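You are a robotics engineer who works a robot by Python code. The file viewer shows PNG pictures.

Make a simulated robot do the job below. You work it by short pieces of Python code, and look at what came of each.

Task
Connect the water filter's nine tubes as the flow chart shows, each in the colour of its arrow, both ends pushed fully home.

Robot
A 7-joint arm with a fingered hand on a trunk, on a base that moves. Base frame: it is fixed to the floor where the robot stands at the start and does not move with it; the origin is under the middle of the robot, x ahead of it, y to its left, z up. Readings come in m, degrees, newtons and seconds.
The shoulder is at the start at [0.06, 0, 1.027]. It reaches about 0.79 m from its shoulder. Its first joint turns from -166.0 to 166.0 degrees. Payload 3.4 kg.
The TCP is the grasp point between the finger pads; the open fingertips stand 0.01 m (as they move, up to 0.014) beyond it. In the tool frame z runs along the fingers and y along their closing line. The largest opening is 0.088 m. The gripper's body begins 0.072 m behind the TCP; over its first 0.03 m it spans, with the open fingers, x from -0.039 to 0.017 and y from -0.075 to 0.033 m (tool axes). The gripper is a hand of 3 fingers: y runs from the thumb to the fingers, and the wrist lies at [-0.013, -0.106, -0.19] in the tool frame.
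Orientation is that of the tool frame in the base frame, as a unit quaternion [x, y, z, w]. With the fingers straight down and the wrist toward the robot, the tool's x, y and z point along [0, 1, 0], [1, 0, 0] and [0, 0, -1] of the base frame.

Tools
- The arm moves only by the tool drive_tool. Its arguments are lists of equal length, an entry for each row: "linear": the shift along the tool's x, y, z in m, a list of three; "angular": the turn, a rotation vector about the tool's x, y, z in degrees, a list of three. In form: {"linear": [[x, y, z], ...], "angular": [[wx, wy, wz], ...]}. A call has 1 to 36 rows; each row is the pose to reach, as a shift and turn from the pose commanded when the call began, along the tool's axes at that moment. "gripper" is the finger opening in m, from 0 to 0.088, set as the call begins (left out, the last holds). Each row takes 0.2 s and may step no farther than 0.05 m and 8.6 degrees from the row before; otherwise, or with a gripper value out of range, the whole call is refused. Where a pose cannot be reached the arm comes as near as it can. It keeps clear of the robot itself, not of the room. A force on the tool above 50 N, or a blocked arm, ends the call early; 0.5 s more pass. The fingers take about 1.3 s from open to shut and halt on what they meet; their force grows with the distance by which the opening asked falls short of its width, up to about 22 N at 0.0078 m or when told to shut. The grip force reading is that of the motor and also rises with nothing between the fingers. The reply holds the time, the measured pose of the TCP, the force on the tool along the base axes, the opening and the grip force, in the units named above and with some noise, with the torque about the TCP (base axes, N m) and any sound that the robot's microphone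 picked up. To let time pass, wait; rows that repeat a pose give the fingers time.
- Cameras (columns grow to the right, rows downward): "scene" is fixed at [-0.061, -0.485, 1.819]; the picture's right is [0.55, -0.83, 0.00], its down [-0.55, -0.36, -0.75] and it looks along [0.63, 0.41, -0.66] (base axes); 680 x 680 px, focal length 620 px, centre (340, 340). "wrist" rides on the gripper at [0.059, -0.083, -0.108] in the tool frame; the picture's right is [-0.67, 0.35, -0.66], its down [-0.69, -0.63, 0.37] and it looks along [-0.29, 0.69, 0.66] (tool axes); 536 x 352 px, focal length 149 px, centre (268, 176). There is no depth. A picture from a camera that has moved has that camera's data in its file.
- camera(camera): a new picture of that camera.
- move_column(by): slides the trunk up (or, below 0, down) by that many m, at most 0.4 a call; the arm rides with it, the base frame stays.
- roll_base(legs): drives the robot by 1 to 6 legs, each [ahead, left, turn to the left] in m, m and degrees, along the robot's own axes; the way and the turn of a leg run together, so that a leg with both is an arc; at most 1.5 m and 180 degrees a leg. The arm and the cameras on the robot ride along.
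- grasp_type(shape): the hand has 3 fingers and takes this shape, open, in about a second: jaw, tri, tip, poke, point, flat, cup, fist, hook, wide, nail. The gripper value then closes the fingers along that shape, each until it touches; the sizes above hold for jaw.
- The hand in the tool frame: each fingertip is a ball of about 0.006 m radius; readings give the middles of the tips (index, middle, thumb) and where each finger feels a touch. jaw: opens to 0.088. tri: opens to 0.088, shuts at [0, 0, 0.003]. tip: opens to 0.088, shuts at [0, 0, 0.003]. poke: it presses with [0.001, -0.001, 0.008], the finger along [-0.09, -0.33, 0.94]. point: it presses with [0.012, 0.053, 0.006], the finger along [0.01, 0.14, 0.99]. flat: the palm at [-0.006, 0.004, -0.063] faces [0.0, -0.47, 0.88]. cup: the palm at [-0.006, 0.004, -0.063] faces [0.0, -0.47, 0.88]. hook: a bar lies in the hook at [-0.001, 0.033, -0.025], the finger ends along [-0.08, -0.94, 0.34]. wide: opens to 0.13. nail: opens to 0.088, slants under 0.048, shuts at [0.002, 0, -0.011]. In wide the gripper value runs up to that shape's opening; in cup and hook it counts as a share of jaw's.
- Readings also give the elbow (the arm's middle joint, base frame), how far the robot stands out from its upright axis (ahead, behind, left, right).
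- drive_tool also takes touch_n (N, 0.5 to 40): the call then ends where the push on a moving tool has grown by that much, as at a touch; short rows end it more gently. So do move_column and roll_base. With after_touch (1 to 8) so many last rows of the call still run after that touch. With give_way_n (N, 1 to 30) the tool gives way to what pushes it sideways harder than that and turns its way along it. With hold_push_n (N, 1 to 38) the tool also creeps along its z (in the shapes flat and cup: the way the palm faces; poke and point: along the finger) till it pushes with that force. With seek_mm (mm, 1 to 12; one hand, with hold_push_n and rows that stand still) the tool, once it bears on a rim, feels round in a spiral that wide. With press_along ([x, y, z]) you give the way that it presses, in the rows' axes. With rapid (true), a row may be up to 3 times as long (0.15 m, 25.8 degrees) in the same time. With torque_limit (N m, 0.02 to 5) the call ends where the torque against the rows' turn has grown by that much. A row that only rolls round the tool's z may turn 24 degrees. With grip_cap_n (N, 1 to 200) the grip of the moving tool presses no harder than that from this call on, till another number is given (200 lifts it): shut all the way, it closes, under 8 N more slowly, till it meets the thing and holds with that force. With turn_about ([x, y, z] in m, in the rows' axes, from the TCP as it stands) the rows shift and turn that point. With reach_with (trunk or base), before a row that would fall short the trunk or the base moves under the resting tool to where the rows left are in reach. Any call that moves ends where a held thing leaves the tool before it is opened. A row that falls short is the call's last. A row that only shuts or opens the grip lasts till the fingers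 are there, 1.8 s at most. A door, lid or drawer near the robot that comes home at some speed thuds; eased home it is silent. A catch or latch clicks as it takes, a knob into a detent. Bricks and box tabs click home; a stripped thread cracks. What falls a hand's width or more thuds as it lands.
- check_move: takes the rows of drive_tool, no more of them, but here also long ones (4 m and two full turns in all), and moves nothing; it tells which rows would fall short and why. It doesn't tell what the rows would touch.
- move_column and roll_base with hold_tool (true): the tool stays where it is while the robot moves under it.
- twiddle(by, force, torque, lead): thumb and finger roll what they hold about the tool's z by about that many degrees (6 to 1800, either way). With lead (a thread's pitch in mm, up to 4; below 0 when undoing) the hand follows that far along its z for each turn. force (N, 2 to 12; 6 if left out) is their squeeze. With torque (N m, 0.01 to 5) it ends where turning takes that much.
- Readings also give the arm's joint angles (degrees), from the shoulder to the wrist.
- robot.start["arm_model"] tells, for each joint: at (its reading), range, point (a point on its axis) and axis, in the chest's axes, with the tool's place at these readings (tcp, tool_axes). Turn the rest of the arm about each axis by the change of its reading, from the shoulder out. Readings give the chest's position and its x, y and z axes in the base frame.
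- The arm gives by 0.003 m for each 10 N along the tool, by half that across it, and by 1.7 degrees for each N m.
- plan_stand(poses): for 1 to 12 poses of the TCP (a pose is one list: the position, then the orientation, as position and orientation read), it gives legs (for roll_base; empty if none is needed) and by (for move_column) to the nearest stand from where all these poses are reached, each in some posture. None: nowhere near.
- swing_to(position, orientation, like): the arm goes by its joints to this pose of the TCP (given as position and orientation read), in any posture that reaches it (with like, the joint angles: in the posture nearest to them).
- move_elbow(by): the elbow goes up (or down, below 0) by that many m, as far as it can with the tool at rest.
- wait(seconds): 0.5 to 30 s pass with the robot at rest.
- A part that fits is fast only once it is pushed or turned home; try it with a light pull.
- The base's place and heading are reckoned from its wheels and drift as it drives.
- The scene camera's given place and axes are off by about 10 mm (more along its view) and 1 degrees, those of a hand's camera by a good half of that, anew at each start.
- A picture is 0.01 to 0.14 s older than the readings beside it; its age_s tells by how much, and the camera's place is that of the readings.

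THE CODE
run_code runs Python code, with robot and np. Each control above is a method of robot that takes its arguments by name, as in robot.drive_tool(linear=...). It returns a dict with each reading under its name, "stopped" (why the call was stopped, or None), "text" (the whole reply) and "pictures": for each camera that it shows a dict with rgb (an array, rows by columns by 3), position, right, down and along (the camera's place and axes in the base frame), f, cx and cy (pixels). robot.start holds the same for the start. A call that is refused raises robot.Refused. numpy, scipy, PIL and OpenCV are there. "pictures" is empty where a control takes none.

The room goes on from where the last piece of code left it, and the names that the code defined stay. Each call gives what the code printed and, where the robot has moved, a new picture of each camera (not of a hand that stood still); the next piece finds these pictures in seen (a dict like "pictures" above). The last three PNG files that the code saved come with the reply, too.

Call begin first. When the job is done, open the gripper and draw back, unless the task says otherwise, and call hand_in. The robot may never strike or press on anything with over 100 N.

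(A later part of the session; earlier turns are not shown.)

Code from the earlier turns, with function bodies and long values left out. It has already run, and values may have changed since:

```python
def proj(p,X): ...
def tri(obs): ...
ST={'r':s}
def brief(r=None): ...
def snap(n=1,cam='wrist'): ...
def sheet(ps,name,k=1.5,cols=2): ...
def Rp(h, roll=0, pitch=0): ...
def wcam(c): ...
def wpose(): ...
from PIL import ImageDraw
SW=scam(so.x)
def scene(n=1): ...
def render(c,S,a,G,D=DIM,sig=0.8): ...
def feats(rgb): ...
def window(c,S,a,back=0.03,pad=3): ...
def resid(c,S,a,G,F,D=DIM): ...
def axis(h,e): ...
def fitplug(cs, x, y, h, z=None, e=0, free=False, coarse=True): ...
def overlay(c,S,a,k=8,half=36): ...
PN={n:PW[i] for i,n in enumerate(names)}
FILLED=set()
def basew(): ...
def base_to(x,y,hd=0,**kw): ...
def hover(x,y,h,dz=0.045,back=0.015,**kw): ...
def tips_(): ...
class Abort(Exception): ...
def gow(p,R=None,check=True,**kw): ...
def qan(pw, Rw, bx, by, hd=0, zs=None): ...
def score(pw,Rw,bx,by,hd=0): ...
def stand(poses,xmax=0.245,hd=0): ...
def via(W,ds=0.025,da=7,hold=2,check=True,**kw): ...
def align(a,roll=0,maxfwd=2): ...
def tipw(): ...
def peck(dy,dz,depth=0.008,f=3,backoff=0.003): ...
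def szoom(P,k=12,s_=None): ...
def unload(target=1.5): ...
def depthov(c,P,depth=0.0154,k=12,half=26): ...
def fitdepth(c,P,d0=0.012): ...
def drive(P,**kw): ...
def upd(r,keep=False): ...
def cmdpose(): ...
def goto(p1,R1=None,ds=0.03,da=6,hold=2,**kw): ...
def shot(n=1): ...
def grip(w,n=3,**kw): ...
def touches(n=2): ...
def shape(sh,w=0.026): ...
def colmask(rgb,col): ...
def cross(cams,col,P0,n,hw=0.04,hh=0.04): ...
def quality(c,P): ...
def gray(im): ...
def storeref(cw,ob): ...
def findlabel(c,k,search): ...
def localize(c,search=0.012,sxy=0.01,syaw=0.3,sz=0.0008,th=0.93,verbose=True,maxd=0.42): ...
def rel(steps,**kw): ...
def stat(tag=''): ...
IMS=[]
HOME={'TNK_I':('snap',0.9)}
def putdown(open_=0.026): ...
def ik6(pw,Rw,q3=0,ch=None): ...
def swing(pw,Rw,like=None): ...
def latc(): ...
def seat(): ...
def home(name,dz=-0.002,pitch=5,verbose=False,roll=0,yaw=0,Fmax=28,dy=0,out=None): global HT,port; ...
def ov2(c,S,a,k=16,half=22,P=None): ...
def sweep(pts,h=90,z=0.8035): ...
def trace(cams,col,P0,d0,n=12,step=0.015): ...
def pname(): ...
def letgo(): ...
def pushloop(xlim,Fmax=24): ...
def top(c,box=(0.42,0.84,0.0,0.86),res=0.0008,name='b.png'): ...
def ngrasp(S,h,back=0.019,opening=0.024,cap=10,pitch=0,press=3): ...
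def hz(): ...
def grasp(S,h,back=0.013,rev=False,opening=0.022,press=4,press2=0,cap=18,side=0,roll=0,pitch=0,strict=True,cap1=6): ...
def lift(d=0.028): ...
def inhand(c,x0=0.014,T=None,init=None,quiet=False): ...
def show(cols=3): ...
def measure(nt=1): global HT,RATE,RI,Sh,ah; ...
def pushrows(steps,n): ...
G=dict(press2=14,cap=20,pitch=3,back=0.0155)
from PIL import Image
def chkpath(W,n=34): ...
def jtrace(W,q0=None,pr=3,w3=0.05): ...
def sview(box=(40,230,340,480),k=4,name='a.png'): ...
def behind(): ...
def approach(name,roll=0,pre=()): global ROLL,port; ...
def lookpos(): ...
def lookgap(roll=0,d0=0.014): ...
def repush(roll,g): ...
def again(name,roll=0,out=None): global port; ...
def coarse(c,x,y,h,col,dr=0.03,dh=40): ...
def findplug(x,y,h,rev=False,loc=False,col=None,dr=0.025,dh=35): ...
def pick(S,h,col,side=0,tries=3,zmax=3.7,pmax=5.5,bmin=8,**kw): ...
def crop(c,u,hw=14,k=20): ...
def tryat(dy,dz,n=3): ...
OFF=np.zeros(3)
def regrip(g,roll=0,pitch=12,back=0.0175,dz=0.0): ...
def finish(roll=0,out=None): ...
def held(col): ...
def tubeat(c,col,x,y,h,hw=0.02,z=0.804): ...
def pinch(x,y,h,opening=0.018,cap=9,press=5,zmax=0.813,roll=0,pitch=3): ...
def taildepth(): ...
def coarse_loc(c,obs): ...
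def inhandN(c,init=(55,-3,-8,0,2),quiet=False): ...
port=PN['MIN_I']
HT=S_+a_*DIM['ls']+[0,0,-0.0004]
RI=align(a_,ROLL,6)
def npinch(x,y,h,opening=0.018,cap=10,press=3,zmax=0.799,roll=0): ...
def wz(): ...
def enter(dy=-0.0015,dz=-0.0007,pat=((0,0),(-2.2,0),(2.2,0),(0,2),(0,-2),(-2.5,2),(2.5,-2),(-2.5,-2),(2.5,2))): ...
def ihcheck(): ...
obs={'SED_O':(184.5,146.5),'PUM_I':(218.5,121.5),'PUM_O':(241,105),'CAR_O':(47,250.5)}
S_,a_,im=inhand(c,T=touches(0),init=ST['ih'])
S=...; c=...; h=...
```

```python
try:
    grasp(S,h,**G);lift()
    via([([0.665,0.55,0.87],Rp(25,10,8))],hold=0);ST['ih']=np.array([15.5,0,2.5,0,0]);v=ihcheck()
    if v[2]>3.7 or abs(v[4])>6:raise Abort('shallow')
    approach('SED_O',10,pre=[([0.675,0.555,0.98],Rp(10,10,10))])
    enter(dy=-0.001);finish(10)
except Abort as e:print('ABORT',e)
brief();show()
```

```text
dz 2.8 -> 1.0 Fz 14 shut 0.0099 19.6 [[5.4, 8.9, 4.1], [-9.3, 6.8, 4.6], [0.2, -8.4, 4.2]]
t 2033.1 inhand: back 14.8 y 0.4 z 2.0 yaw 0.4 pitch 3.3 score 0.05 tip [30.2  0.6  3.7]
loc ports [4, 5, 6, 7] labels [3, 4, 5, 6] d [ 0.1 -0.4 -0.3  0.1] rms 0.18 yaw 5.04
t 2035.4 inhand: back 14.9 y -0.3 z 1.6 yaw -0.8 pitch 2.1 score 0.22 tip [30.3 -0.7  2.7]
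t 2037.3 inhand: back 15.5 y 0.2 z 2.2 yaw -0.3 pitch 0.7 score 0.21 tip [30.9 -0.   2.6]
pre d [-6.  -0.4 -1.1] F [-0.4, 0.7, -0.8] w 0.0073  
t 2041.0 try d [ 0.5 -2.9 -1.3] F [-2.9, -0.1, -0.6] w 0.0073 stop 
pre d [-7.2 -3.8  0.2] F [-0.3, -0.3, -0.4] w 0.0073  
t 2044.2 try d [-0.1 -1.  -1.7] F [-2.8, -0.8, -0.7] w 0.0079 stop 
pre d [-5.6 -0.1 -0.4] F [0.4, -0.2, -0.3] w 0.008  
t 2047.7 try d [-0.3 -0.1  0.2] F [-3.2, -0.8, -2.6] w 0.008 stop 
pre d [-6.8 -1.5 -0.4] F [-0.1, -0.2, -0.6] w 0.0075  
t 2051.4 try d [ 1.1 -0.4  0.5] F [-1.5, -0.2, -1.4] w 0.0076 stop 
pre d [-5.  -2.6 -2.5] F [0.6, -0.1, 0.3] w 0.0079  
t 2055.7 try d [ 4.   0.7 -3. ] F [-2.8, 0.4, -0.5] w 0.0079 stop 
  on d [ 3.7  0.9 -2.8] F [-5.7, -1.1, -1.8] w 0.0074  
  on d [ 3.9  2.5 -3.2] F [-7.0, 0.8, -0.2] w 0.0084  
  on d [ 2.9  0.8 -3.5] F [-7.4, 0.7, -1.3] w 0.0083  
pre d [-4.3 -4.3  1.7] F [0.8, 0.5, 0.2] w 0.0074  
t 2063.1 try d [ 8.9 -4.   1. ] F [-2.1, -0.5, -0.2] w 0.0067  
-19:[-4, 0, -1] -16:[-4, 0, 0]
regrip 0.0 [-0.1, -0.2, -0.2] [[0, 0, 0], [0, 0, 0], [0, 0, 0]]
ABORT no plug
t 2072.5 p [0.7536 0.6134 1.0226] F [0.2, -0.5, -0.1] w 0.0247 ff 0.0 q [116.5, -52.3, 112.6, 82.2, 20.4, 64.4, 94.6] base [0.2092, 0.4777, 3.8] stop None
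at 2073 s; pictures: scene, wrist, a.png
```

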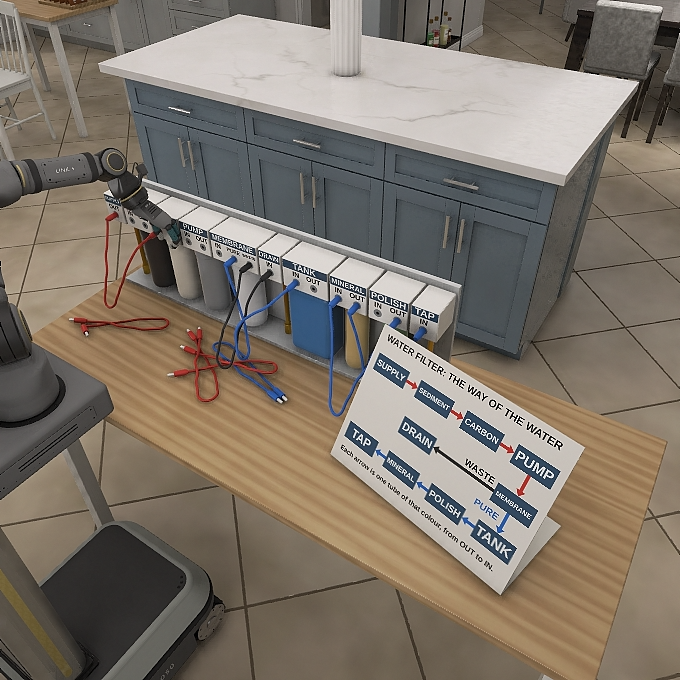

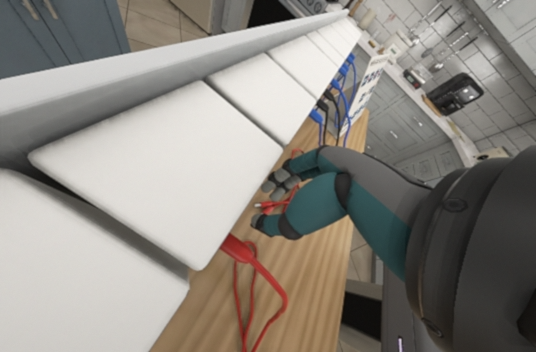

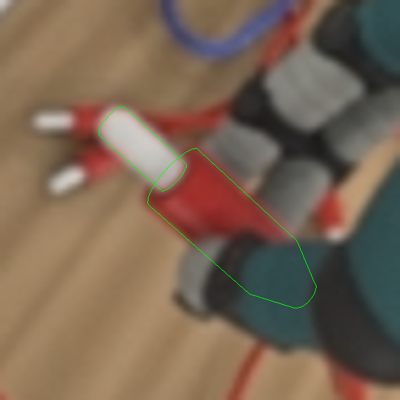

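```python
FILLED.discard('SED_O')
try:
    via([([0.79,0.57,1.06],Rp(0,10,12),0.012),([0.68,0.60,1.10],Rp(10,15,10))])
    P=np.array([0.62,0.66,1.0]);swing(P,Rp(60,20,0),like=ik6(P,Rp(60,20,0),0));brief()
    c=shot(2);localize(c);top(wcam(c),(0.46,0.84,0.45,0.87),0.0005,'b.png');top(scene(2),(0.46,0.84,0.45,0.87),0.0005,'a.png')
except Abort as e:print('ABORT',e)
```

```text
t 2078.8 p [0.5632 0.6892 1.0019] F [-0.2, 0.0, -0.4] w 0.0247 ff 0.1 q [-36.5, 6.0, -0.6, 120.5, -20.9, 47.7, 77.9] base [0.2092, 0.4777, 3.8] stop None
loc ports [2, 4, 5, 6, 7] labels [3, 4, 5, 6, 7] d [-0.1 -0.9  0.4 -0.1] rms 0.24 yaw 4.94
at 2079 s; pictures: scene, wrist, b.png, a.png
```

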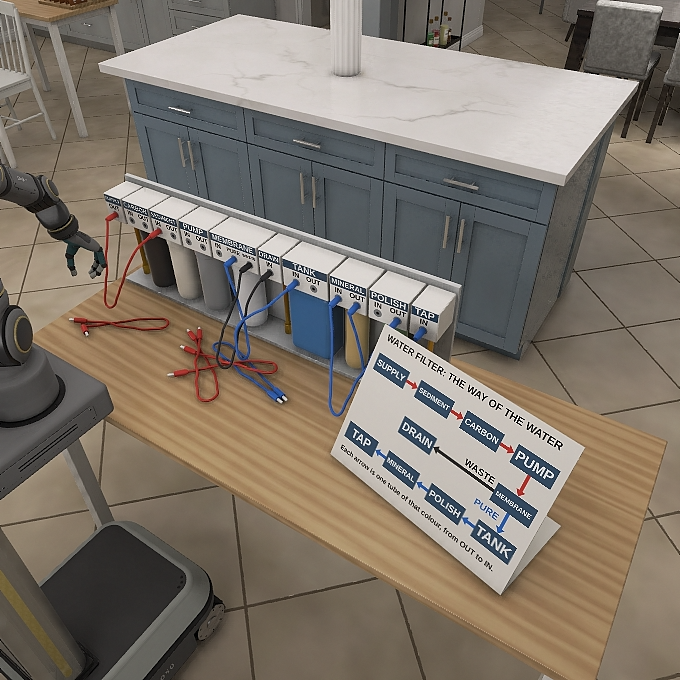

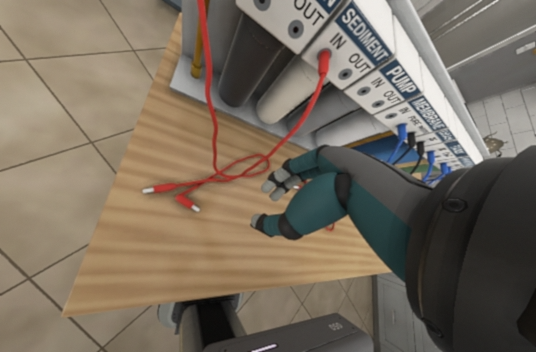

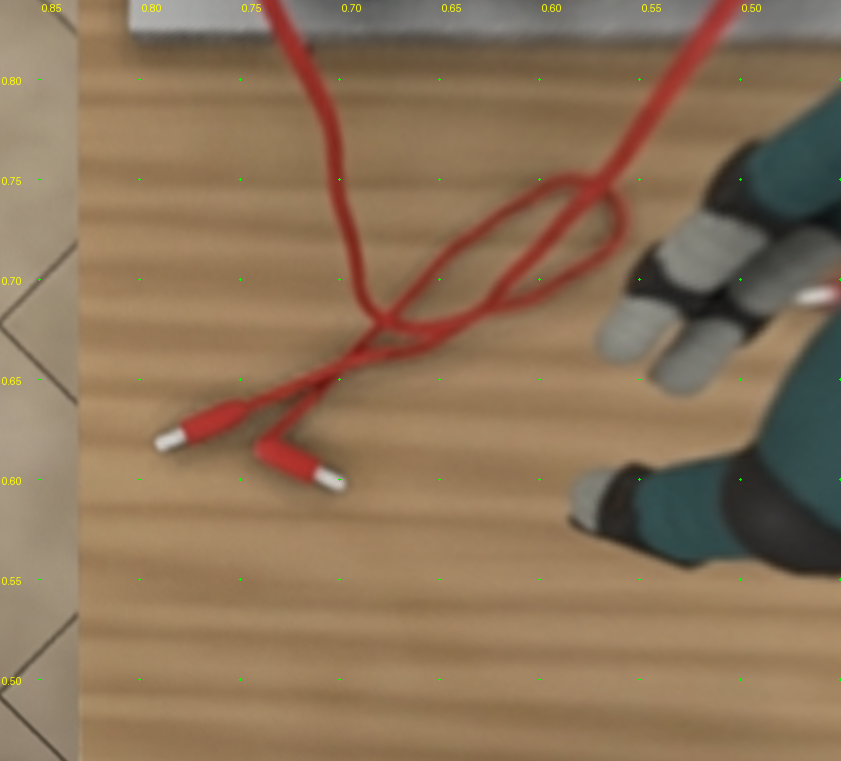

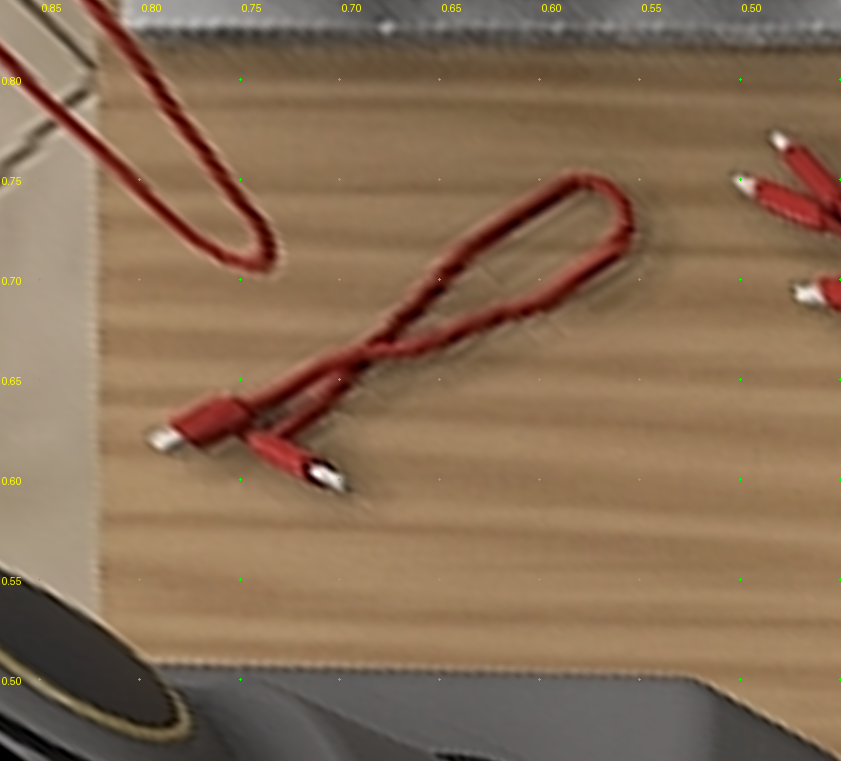

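```python
def fmean():
    r=upd(robot.drive_tool(linear=[[0,0,0]]*3,angular=[[0,0,0]]*3),True);return np.array(r.get('mean force') or r['wrist_force'])
def deepen(Fmax=9,dmax=14):
    for i in range(7):
        f=np.array(ST['r'].get('mean force') or ST['r']['wrist_force']);d=(tipw()-port)*1000
        if -f[0]>Fmax or d[0]>dmax or ST['r'].get('heard') or wpose()[0][0]-port[0]>-0.0175:break
        lat=latc();st=0.003;rel([[st/2,*lat],[st,*lat],[st,*lat],[st,*lat]],grip_cap_n=25);stat('  push')
    return (tipw()-port)*1000,np.array(ST['r'].get('mean force') or ST['r']['wrist_force'])
def sidetest():
    f=np.array(ST['r'].get('mean force') or ST['r']['wrist_force']);b=max(0,-f[0])*0.00045
    Z=lambda y:[[-b,y,0]]*3
    r=rel([[-b/2,0,0]]+Z(0.003)+[[-b,0.003,0]]);f1=np.array(r.get('mean force') or r['wrist_force']);b=0
    r=rel([[0,-0.003,0]]+Z(-0.006)+[[0,-0.006,0]]);f2=np.array(r.get('mean force') or r['wrist_force'])
    r=rel(Z(0.003));print('side',f1.round(1),f2.round(1));return f2[1]-f1[1]>2.5 and min(f1[0],f2[0])>-3
def attempt(dy,dz,first=False):
    A=port+[0,dy,dz]-RI@HT
    if first:via([(A+[-0.012,0,0],RI,0.008)],check=False,hold=0)
    d=tryat(dy,dz,0)
    if d[0]>2.4:
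        d,f=deepen()
        if d[0]>7 and -f[0]>5:
            global ENT;ENT=tipw()-port
            if sidetest():return True
    IMS.append(crop(scene(2),proj(SW,port)));IMS.append(hz());raise Abort('not in')
def finish(roll=0,out=None):
    n=pname();FILLED.add(n)
    OFF[:]=[0,np.clip(ENT[1],-0.005,0.005)*0.85,np.clip(ENT[2],-0.002,0.002)*0.3]
    heard=pushloop(-0.0185,10);letgo()
    regrip(0.001 if heard else 0.005,roll);heard=pushloop(-0.0115,19) or heard;letgo()
    g=lookgap(roll)
    if not heard and g<0.009:
        heard=repush(roll,g);g=lookgap(roll)
    HOME[n]=(heard,round(float(g)*1000,1));print(n,HOME[n])
    gow(out or ([0.765,port[1],1.12] if port[1]<0.02 else [0.72,port[1],1.09]),Rp(0,roll,15))
try:
    via([([0.60,0.735,0.93],Rp(110,12,0))])
    S,h=findplug(0.623,0.777,113,col='r',dr=0.012,dh=15);brief()
    P=S-axis(h,0)*0.0155
    W=[(P,Rp(h,0,3)),(P+[0,0,0.03],Rp(h,0,3)),([0.56,0.76,0.88],Rp(100,20,8)),([0.56,0.70,0.99],Rp(70,25,10)),([0.62,0.60,1.03],Rp(30,20,10)),([0.725,0.57,1.028],Rp(0,10,10)),([0.81,0.57,1.022],Rp(0,10,0))]
    print(chkpath(W)[:200]);jtrace(W,ST['r']['joint angles'],6)
except Abort as e:print('ABORT',e)
show()
```

```text
coarse 1.37 [0.6247 0.7755 0.8081] 113
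plug [0.6246 0.7774 0.8081] 113.0 0.82
t 2083.8 p [0.5747 0.7758 0.8483] F [-1.4, 1.0, 0.0] w 0.0253 ff 0.1 q [-90.8, 48.9, -49.2, 124.6, -43.2, -18.6, 84.3] base [0.2092, 0.4777, 3.8] stop None
every row is in reach
fingertips at the last pose, as now bent (base frame): [[0.768, 0.598, 1.015], [0.754, 0.596, 1.015], [0.758, 0.635, 1.024]]
0 [0.636 0.751 0.835] 113 [-91.  52. -49. 124. -40. -21.  85.] 0.0
6 [0.602 0.762 0.855] 108 [-77.  36. -32. 125. -58.  -7.  96.] 0.0
12 [0.56  0.734 0.927] 87 [-16.  14.  31. 130. -31.  23.  74.] 0.0
18 [0.573 0.678 0.999] 61 [ -4.  -5.  33. 133.  -9.  37.  73.] 0.0
24 [0.613 0.611 1.026] 34 [  3.  -9.  31. 131. -15.  46.  94.] 0.0
30 [0.695 0.579 1.029] 9 [  4.  12.  33. 111. -37.  63. 129.] 0.0
36 [0.793 0.57  1.023] 0 [ -3.  41.  28.  72. -43.  85. 125.] 0.0
37 [0.81  0.57  1.022] 0 [ -4.  47.  28.  62. -44.  89. 121.] 0.0
at 2084 s; pictures: scene, wrist, a.png
```

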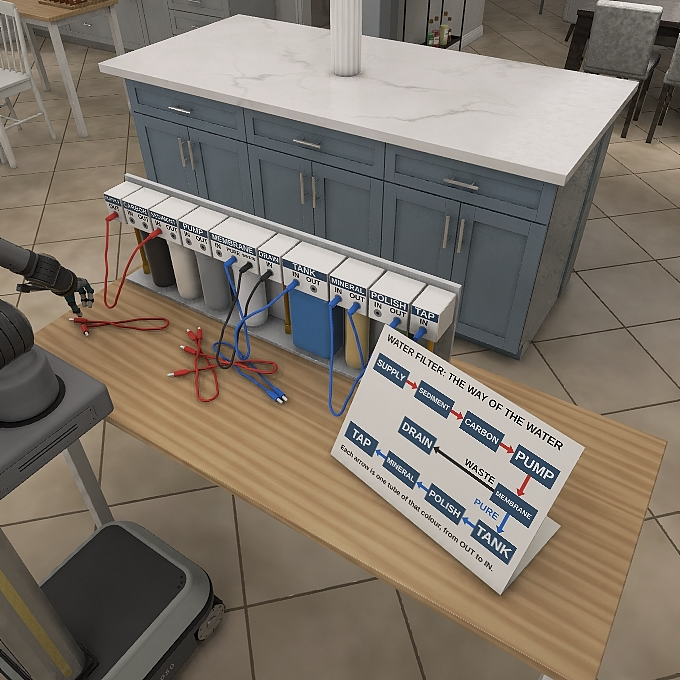

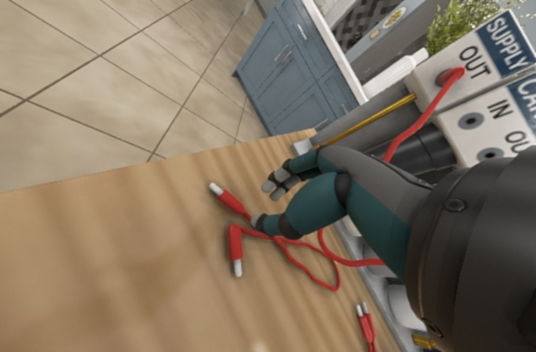

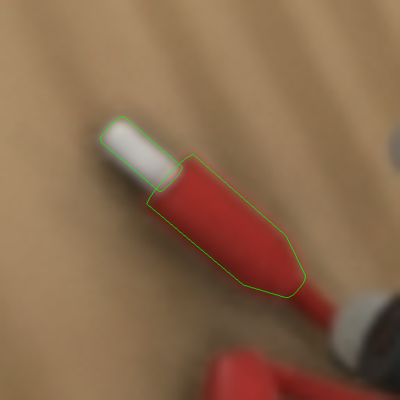

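```python
try:
    pick(S,h,'r',side=0.001,zmax=3.4)
    approach('SED_O',10,pre=[([0.56,0.75,0.88],Rp(100,20,8)),([0.56,0.69,0.99],Rp(70,25,10)),([0.62,0.60,1.03],Rp(30,20,10))])
    attempt(-0.001,-0.0012,True);finish(10)
except Abort as e:print('ABORT',e)
brief();show()
```

```text
dz 1.9 -> 1.0 Fz 12 shut 0.0082 20.0 [[7.0, 6.9, 2.9], [-9.7, 5.4, 6.4], [-0.3, -8.9, 4.3]]
t 2093.0 inhand: back 15.2 y -0.9 z 2.4 yaw 0.0 pitch 2.1 score 0.08 tip [30.6 -0.9  3.5]
loc ports [4, 5, 6, 7] labels [3, 4, 5, 6] d [-0.2  0.8 -0.4  0.1] rms 0.17 yaw 4.99
t 2097.8 inhand: back 16.8 y -0.4 z 2.5 yaw 1.7 pitch -0.5 score 0.22 tip [32.2  0.6  2.3]
t 2099.6 inhand: back 17.0 y -0.4 z 2.6 yaw 1.7 pitch -1.9 score 0.24 tip [32.4  0.5  1.5]
pre d [-7.  -0.9 -1.5] F [0.6, 0.5, 0.0] w 0.0072  
t 2103.9 try d [ 5.9 -1.2 -3. ] F [-0.2, 0.0, 0.2] w 0.0072 stop 
  push d [ 7.  -2.2 -1.8] F [-4.4, -1.9, 0.2] w 0.0057  
  push d [ 8.3 -2.  -1.7] F [-5.3, -0.5, -0.9] w 0.0057  
  push d [10.1 -2.1  0.1] F [-9.7, -2.4, -0.4] w 0.0054  
side [-3.4 -2.7  0.3] [-0.3  4.   1.9]
ABORT not in
t 2109.9 p [0.7542 0.6128 1.0252] F [-0.3, 0.2, 1.6] w 0.0048 ff 22.2 q [-4.2, 45.2, 27.0, 63.8, -42.6, 89.1, 118.1] base [0.2092, 0.4777, 3.8] stop None
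at 2110 s; pictures: scene, wrist, a.png
```

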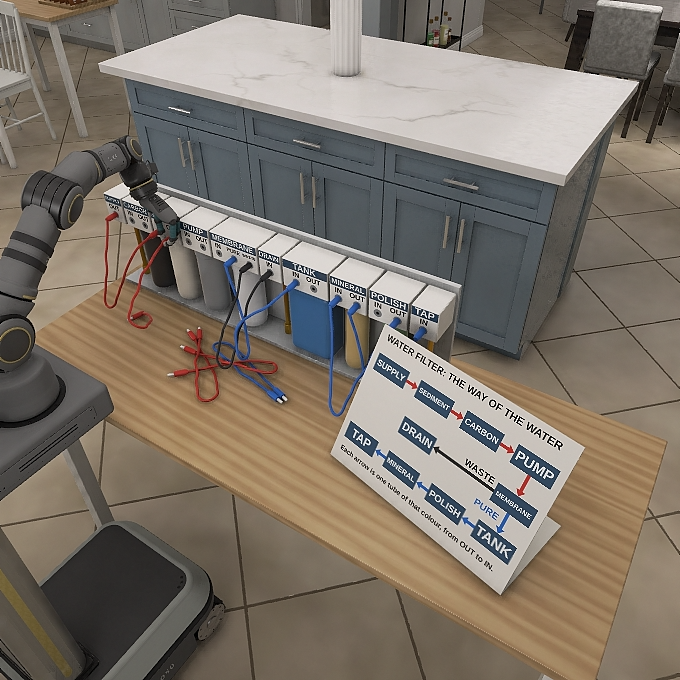

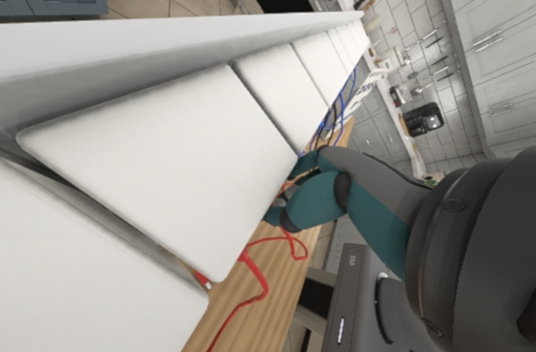

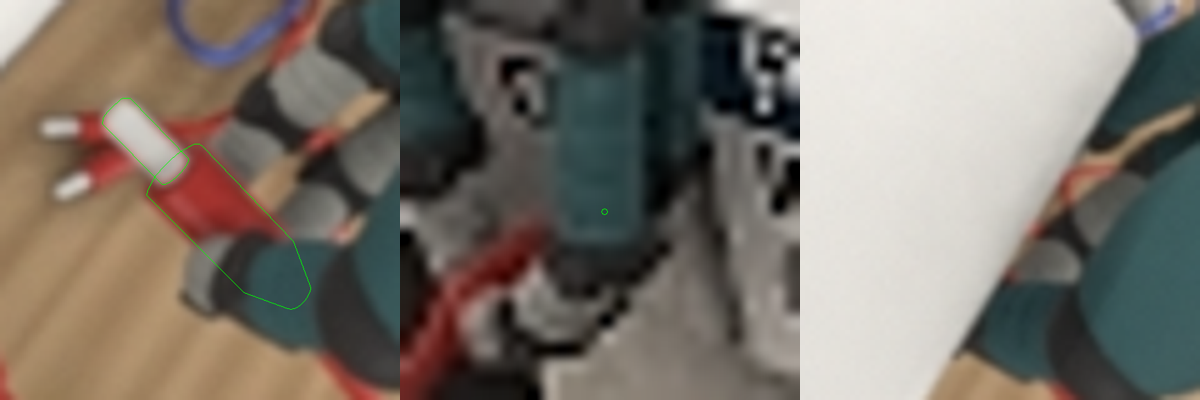

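```python
def sidetest():
    f=np.array(ST['r'].get('mean force') or ST['r']['wrist_force']);b=max(0,-f[0])*0.00045
    Z=lambda y:[[-b,y,0]]*3
    r=rel([[-b/2,0,0]]+Z(0.002)+[[-b,0.002,0]]);f1=np.array(r.get('mean force') or r['wrist_force']);b=0
    r=rel([[0,-0.002,0]]+Z(-0.0045)+[[0,-0.0045,0]]);f2=np.array(r.get('mean force') or r['wrist_force'])
    r=rel(Z(0.002));print('side',f1.round(1),f2.round(1));return f2[1]-f1[1]>max(2.2,-0.7*(f1[0]+f2[0]))
def finish(roll=0,out=None,first=True):
    n=pname();FILLED.add(n)
    OFF[:]=[0,np.clip(ENT[1],-0.005,0.005)*0.85,np.clip(ENT[2],-0.002,0.002)*0.3]
    heard=pushloop(-0.0185,8) if first else None;letgo()
    regrip(0.001 if heard else 0.005,roll);heard=pushloop(-0.0115,19) or heard;letgo()
    g=lookgap(roll)
    for k in range(2):
        if not heard and g<0.009:
            heard=repush(roll,g);g=lookgap(roll)
    HOME[n]=(heard,round(float(g)*1000,1));print(n,HOME[n])
    gow(out or ([0.765,port[1],1.12] if port[1]<0.02 else [0.72,port[1],1.09]),Rp(0,roll,15))
try:finish(10,first=False)
except Abort as e:print('ABORT',e)
brief();show();sview((40,200,340,500),3,'b.png')
```

```text
regrip 0.0102 [1.0, -0.2, 0.4] [[6.7, 7.4, 1.8], [-6.6, 6.3, 1.3], [0.1, -6.4, 0.9]]
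-23:[-5, -1, -1] -22:[-10, -1, 0] -20:[-14, -1, 0] -19:[-17, -1, 1] -17:[-17, 0, 0] -15:[-20, 0, 1]
gap mm 5.0  (dy -0.5 dz 0.0)
regrip 0.0059 [-0.8, 1.7, 0.2] [[6.8, 6.2, 2.7], [-6.7, 6.4, 1.3], [-0.7, -7.3, 2.5]]
-22:[-8, 1, 1] -20:[-12, -2, 0] -16:[-9, 0, 0]snap -16:[-12, 1, 0] -14:[-17, -1, 0]
gap mm 0.8  (dy -1.3 dz 0.0)
SED_O ('snap', 0.8)
t 2140.3 p [0.6718 0.6073 1.0925] F [0.3, 1.4, -0.1] w 0.0236 ff 0.0 q [-1.4, 11.2, 28.1, 101.2, -37.9, 73.1, 134.0] base [0.2092, 0.4777, 3.8] stop None
at 2140 s; pictures: scene, wrist, a.png, b.png
```

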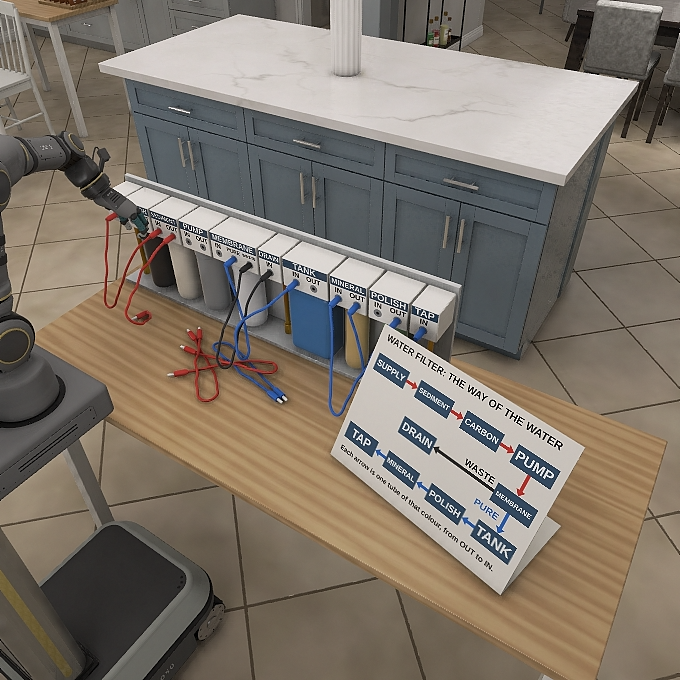

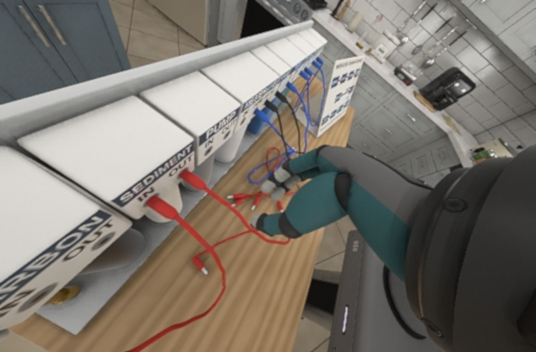

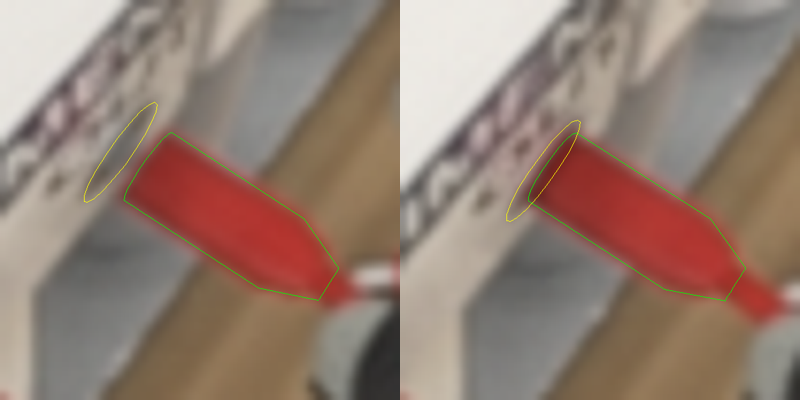

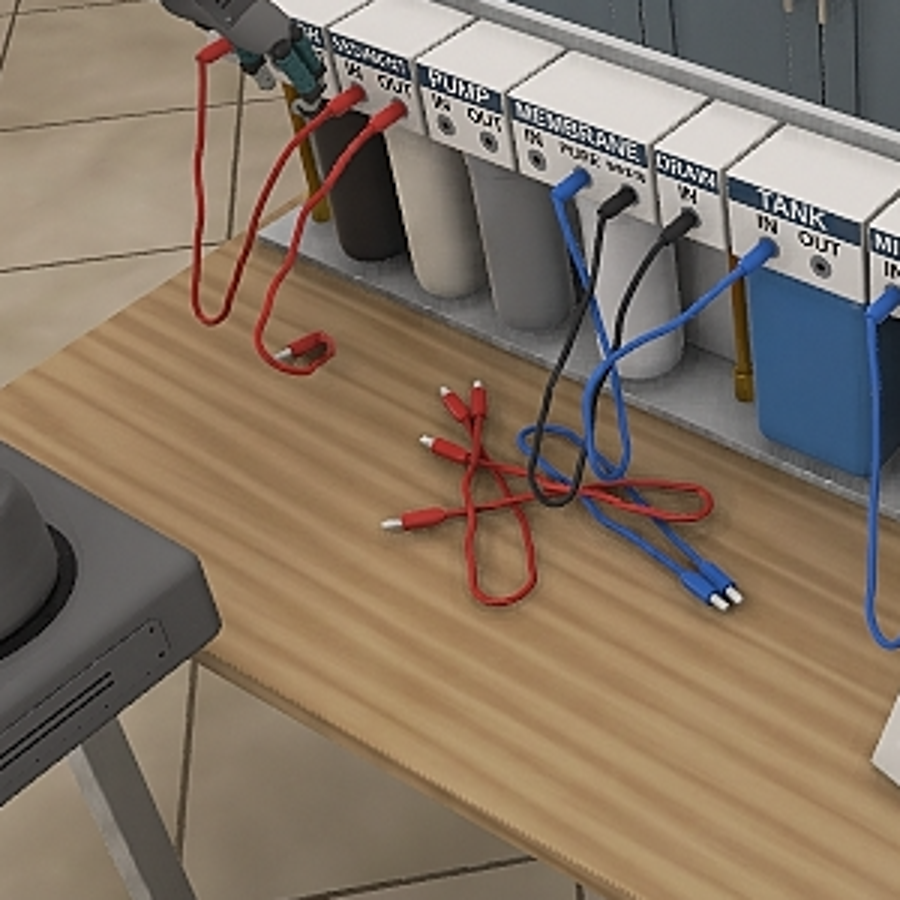

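```python
cs=[wcam(snap(2))]
try:
    via([([0.62,0.60,1.06],Rp(30,15,10))]);cs.append(wcam(shot(2)))
    via([([0.57,0.62,0.96],Rp(50,25,0))]);c=shot(2);localize(c);cs.append(wcam(c))
    s=scene(2)
    T1=trace(cs+[s],'r',[0.79,0.5695,1.021],[-1,-0.1,-0.3],30);print(T1.round(3)[::2])
    T4=trace(cs+[s],'r',[0.79,0.6155,1.021],[-1,0.1,-0.3],30);print(T4.round(3)[::2])
    top(cs[-1],(0.56,0.84,0.42,0.8),0.0004,'b.png')
except Abort as e:print('ABORT',e)
brief()
```

```text
localize: too few 1
[[0.79  0.57  1.021]
 [0.76  0.568 1.016]
 [0.734 0.564 1.   ]
 [0.706 0.568 0.987]
 [0.684 0.561 0.965]
 [0.657 0.558 0.952]
 [0.63  0.545 0.942]
 [0.61  0.523 0.928]
 [0.604 0.485 0.934]
 [0.596 0.458 0.951]
 [0.581 0.439 0.97 ]
 [0.566 0.42  0.989]
 [0.549 0.403 1.007]
 [0.534 0.386 1.026]
 [0.52  0.366 1.044]
 [0.507 0.346 1.062]]
[[0.79  0.616 1.021]
 [0.76  0.62  1.018]
 [0.734 0.622 0.995]
 [0.715 0.628 0.972]
 [0.7   0.633 0.945]
 [0.687 0.641 0.919]
 [0.675 0.649 0.893]
 [0.665 0.665 0.868]
 [0.677 0.695 0.849]
 [0.689 0.724 0.84 ]
 [0.703 0.744 0.821]
 [0.716 0.766 0.805]
 [0.731 0.791 0.794]
 [0.741 0.809 0.768]
 [0.756 0.83  0.752]
 [0.769 0.851 0.735]]
t 2144.6 p [0.5152 0.6468 0.9608] F [-0.1, 0.1, -0.1] w 0.0236 ff 0.0 q [-5.0, 1.1, 27.3, 134.9, -17.7, 41.7, 84.0] base [0.2092, 0.4777, 3.8] stop None
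at 2145 s; pictures: scene, wrist, b.png
```

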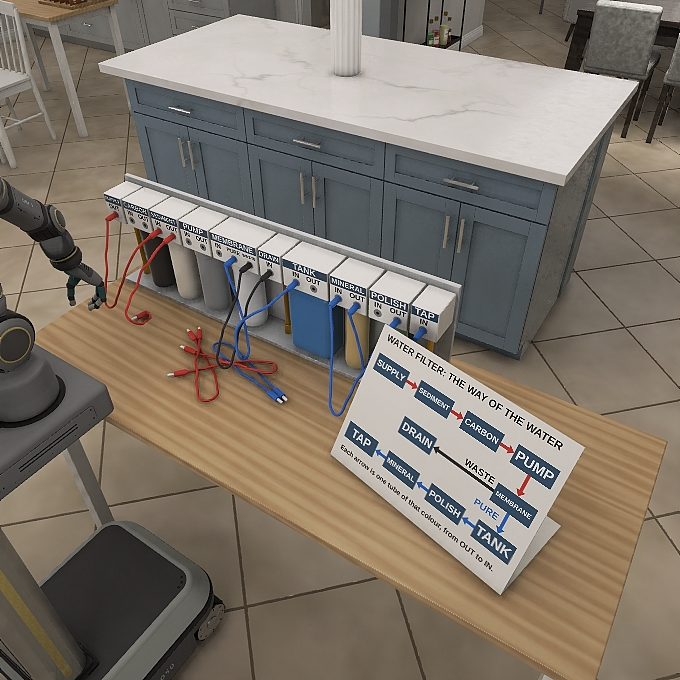

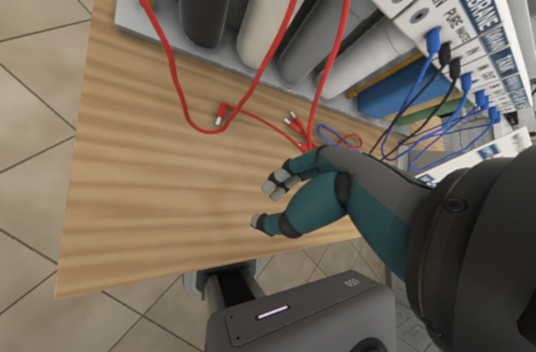

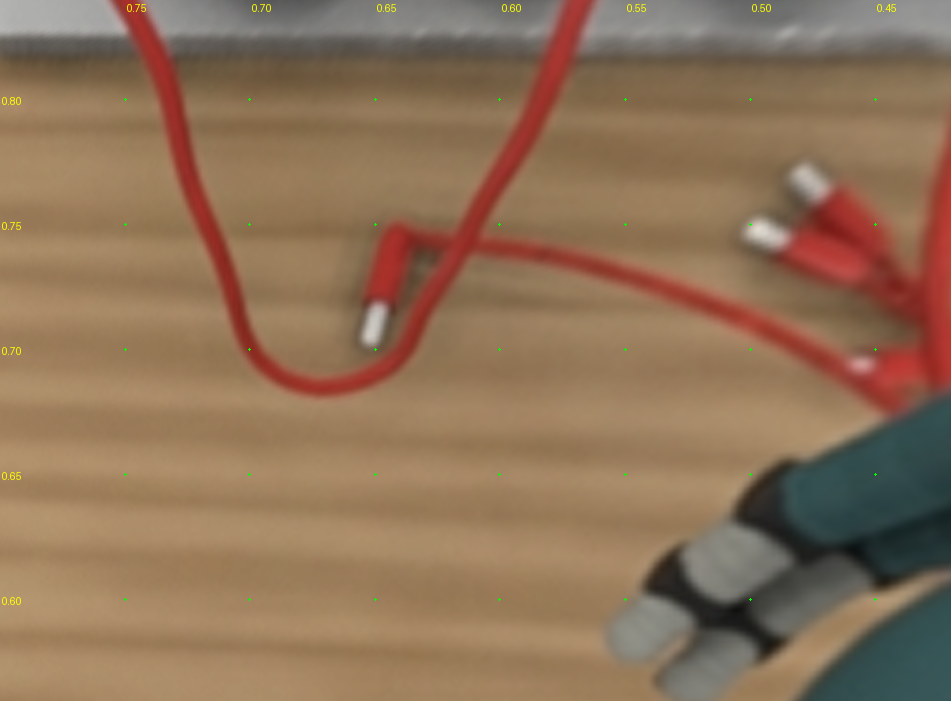

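```python
try:
    via([([0.56,0.50,0.98],Rp(50,25,0))]);c=shot(2);cs.append(wcam(c))
    via([([0.56,0.47,1.0],Rp(95,25,0))]);c=shot(2);cs.append(wcam(c));s=scene(2)
    T1=trace(cs[2:]+[s],'r',[0.741,0.63,0.812],[-0.3,-1,0.3],26,0.012);print(T1.round(3))
except Abort as e:print('ABORT',e)
brief()
```

```text
[[0.741 0.63  0.812]
 [0.732 0.624 0.826]
 [0.727 0.617 0.835]
 [0.722 0.609 0.842]
 [0.716 0.6   0.849]
 [0.71  0.592 0.855]
 [0.705 0.584 0.862]
 [0.701 0.57  0.864]
 [0.693 0.563 0.87 ]
 [0.685 0.556 0.877]
 [0.679 0.546 0.881]
 [0.669 0.544 0.894]
 [0.659 0.543 0.902]
 [0.654 0.531 0.91 ]
 [0.646 0.526 0.919]
 [0.633 0.517 0.918]
 [0.619 0.511 0.914]
 [0.609 0.505 0.925]
 [0.601 0.501 0.935]
 [0.595 0.496 0.945]
 [0.589 0.49  0.954]
 [0.583 0.482 0.961]
 [0.578 0.474 0.969]
 [0.572 0.467 0.977]
 [0.567 0.458 0.983]
 [0.562 0.45  0.99 ]
 [0.557 0.44  0.996]]
t 2149.7 p [0.5197 0.4962 0.9998] F [0.0, -0.5, -1.3] w 0.0236 ff 0.0 q [-2.8, -14.4, -6.2, 141.7, 0.7, 40.7, -10.1] base [0.2092, 0.4777, 3.8] stop None
at 2150 s; pictures: scene, wrist
```

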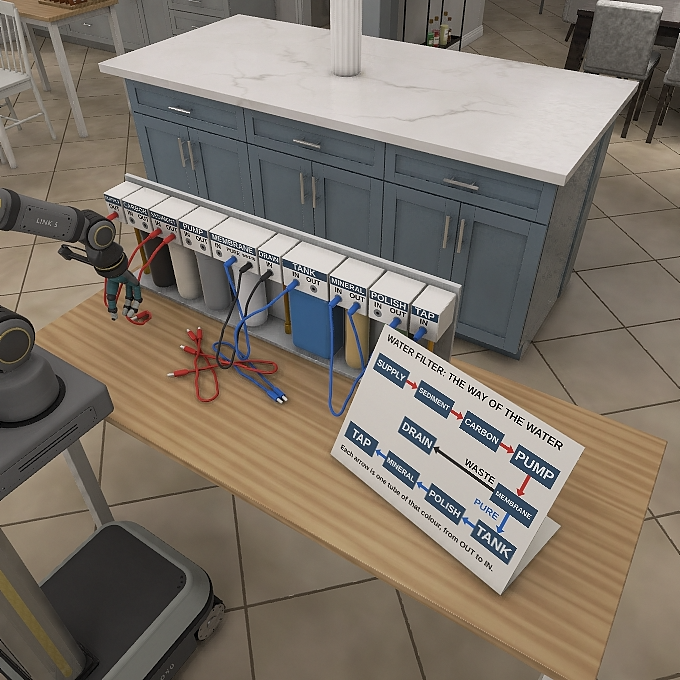

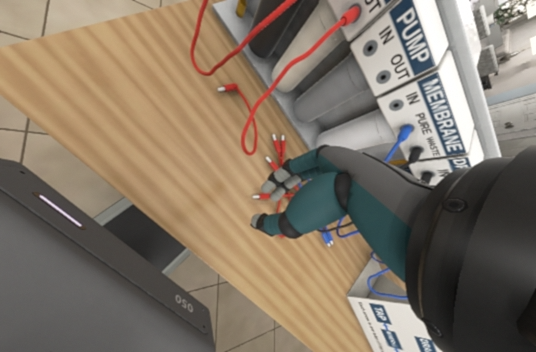

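```python
try:
    via([([0.56,0.42,0.96],Rp(130,25,0))]);cs.append(wcam(shot(2)))
except Abort as e:print('ABORT',e)
V=[cs[1],cs[2],cs[3],cs[4],cs[5]]
T1=trace(V,'r',[0.741,0.632,0.811],[-0.3,-1,0.4],38,0.011);print(T1.round(3)[::2])
def draw3(c,T,k=3,box=(150,0,420,260)):
    im=Image.fromarray(c['rgb']).crop(box).resize(((box[2]-box[0])*k,(box[3]-box[1])*k),Image.BICUBIC);d=ImageDraw.Draw(im)
    for u in proj(c,T):X=(u[0]-box[0])*k;Y=(u[1]-box[1])*k;d.ellipse([X-2,Y-2,X+2,Y+2],fill=(0,255,0))
    return np.array(im)
sheet([draw3(c,T1,2) for c in V],'a.png',1,3)
```

```text
[[0.741 0.632 0.811]
 [0.733 0.617 0.827]
 [0.717 0.625 0.853]
 [0.707 0.629 0.873]
 [0.698 0.635 0.892]
 [0.684 0.642 0.915]
 [0.698 0.633 0.943]
 [0.71  0.63  0.962]
 [0.721 0.626 0.981]
 [0.735 0.622 0.997]
 [0.754 0.62  1.01 ]
 [0.775 0.617 1.018]
 [0.796 0.614 1.023]
 [0.819 0.615 1.025]
 [0.84  0.612 1.012]
 [0.854 0.604 0.994]
 [0.876 0.603 0.981]
 [0.891 0.597 0.967]
 [0.901 0.589 0.946]
 [0.916 0.592 0.929]]
at 2152 s; pictures: scene, wrist, a.png
```

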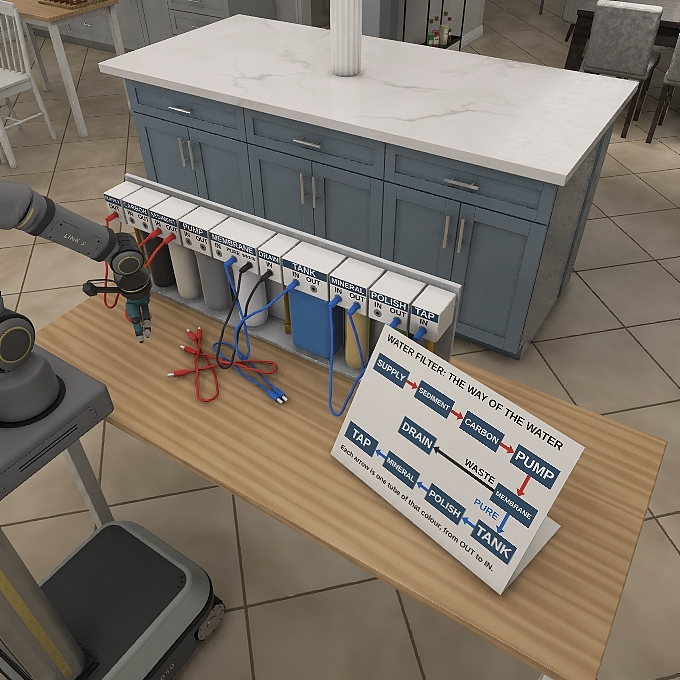

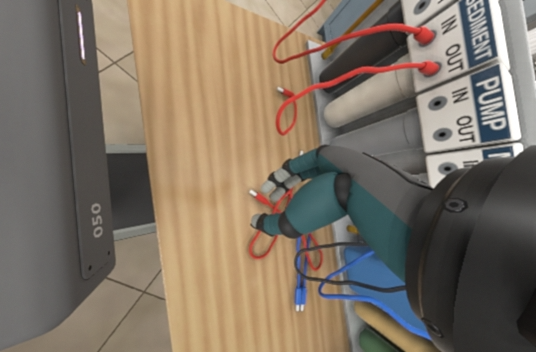

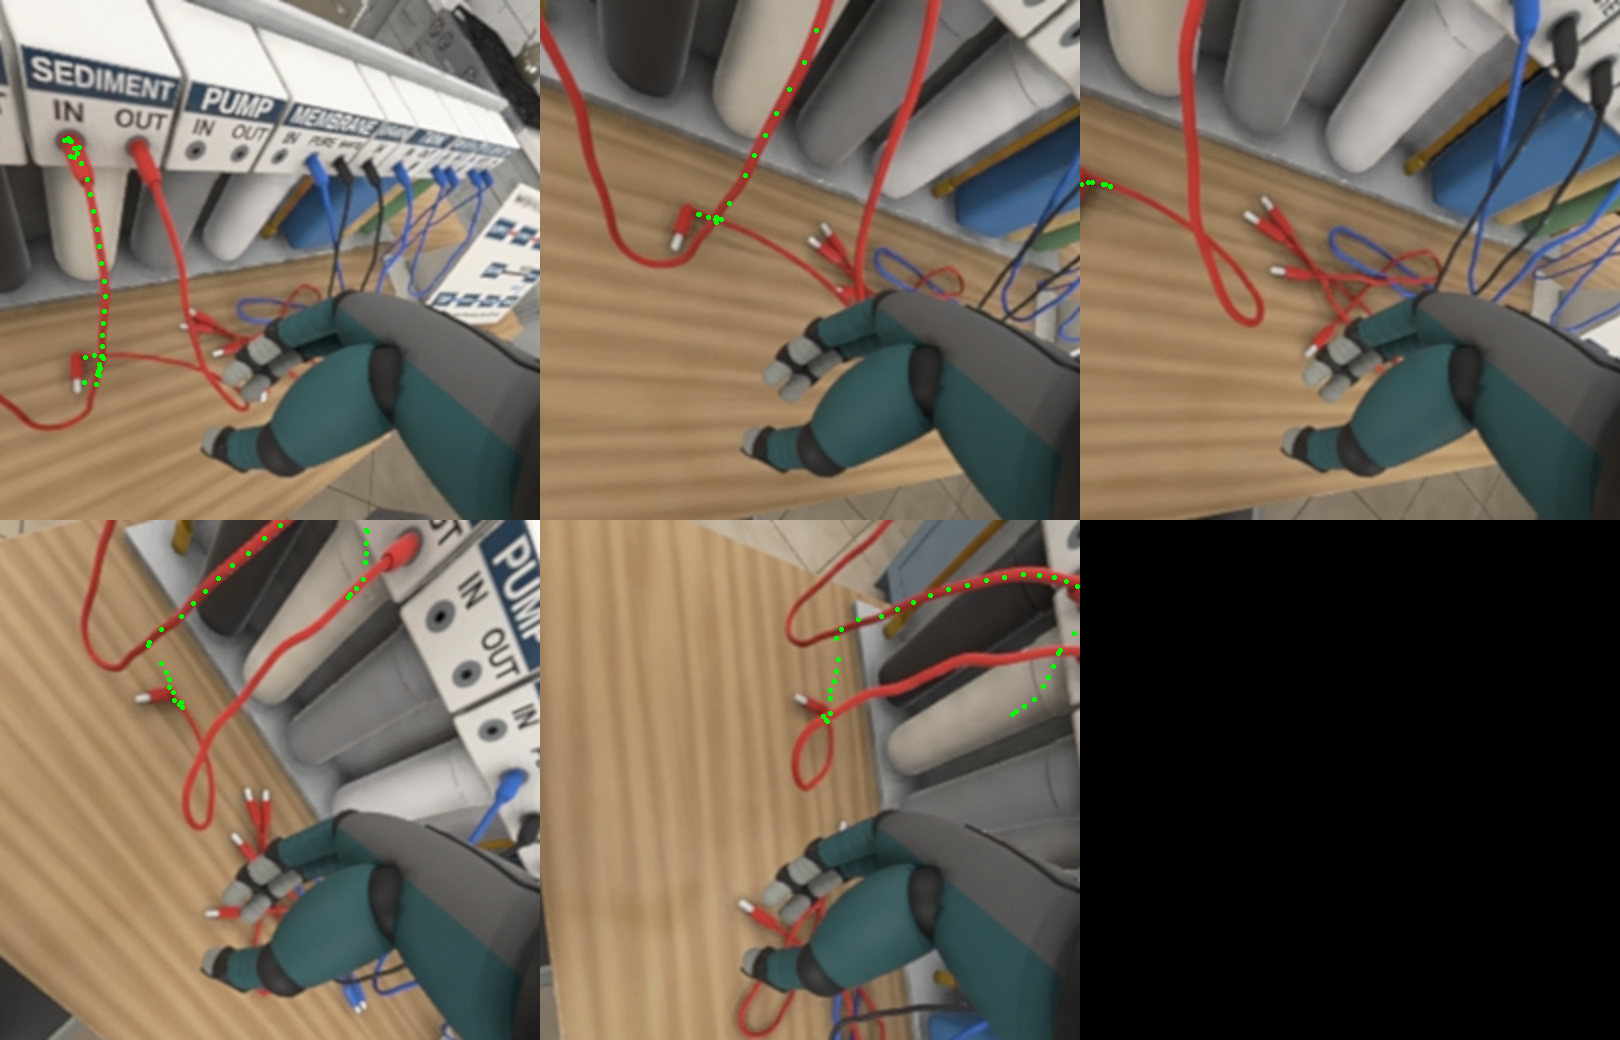

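```python
print(tri([(cs[3],236,161),(cs[4],250,154),(cs[5],282.5,134),(cs[1],272.5,204)]))
for y,x,z in ((0.60,0.725,0.83),(0.58,0.71,0.845),(0.56,0.69,0.86),(0.54,0.67,0.87),(0.52,0.65,0.88),(0.505,0.635,0.89)):
    P,q=cross([cs[1],cs[2],cs[3],cs[4],cs[5]],'r',[x,y,z],[0,1,0],0.025,0.025);print(P.round(3),round(q,2))
T1=trace([cs[1],cs[3],cs[4],cs[5],s],'r',[0.684,0.561,0.965],[-1,-0.2,-0.5],26,0.008);print(T1.round(3)[::2])
```

```text
(array([0.6158, 0.5124, 0.916 ]), [array([ 3.0326, -0.8835]), array([-0.5647,  0.3512]), array([-4.9881, -4.1212]), array([ 0.2794, -3.0834])])
[0.726 0.6   0.835] 0.19
[0.712 0.58  0.85 ] 0.17
[0.696 0.56  0.864] 0.21
[0.681 0.54  0.872] 0.26
[0.652 0.52  0.893] 0.31
[0.622 0.505 0.868] 0.07
[[0.684 0.561 0.965]
 [0.669 0.56  0.958]
 [0.655 0.557 0.953]
 [0.641 0.55  0.946]
 [0.626 0.544 0.944]
 [0.615 0.534 0.936]
 [0.611 0.52  0.924]
 [0.626 0.51  0.909]
 [0.645 0.517 0.898]
 [0.658 0.525 0.892]
 [0.67  0.533 0.884]
 [0.681 0.55  0.883]
 [0.69  0.56  0.873]
 [0.701 0.566 0.862]]
at 2152 s; pictures: none, as the robot has not moved
```

```python
try:
    shape('jaw',0.035)
    Rq=Rp(22,15,12);T=np.array([0.642,0.551,0.9445])
    via([([0.57,0.48,1.03],Rp(70,25,5)),(T-Rq[:,2]*0.045,Rq)]);c=wcam(shot(2));brief()
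    P,q=cross([c,cs[4],cs[5],scene(2)],'r',T,Rq[:,0],0.012,0.012);print(P,q)
    via([(P+Rq[:,2]*0.001,Rq,0.008)]);wz();r=grip(0.0,3,grip_cap_n=9);print(r['width']);wz()
    via([([0.665,0.525,0.95],Rp(60,15,5),0.008),([0.69,0.50,0.94],Rp(112,12,0),0.008)],touch_n=4,da=5);wz()
except Abort as e:print('ABORT',e)
brief();show();sview((40,200,340,500),3,'b.png')
```

```text
t 2159.7 p [0.5919 0.5672 0.9845] F [0.1, -0.5, -0.8] w 0.0354 ff 0.1 q [11.9, -3.2, 31.5, 136.6, -33.5, 37.7, 114.1] base [0.2092, 0.4777, 3.8] stop None
[0.6418 0.5515 0.9445] 0.5681549919092799
0.0
t 2167.9 p [0.6469 0.5354 0.9389] F [0.1, -0.6, -0.3] w 0.0 ff 8.7 q [55.2, 25.5, 58.7, 125.0, -31.1, 20.5, 0.4] base [0.2092, 0.4777, 3.8] stop None
at 2168 s; pictures: scene, wrist, a.png, b.png
```

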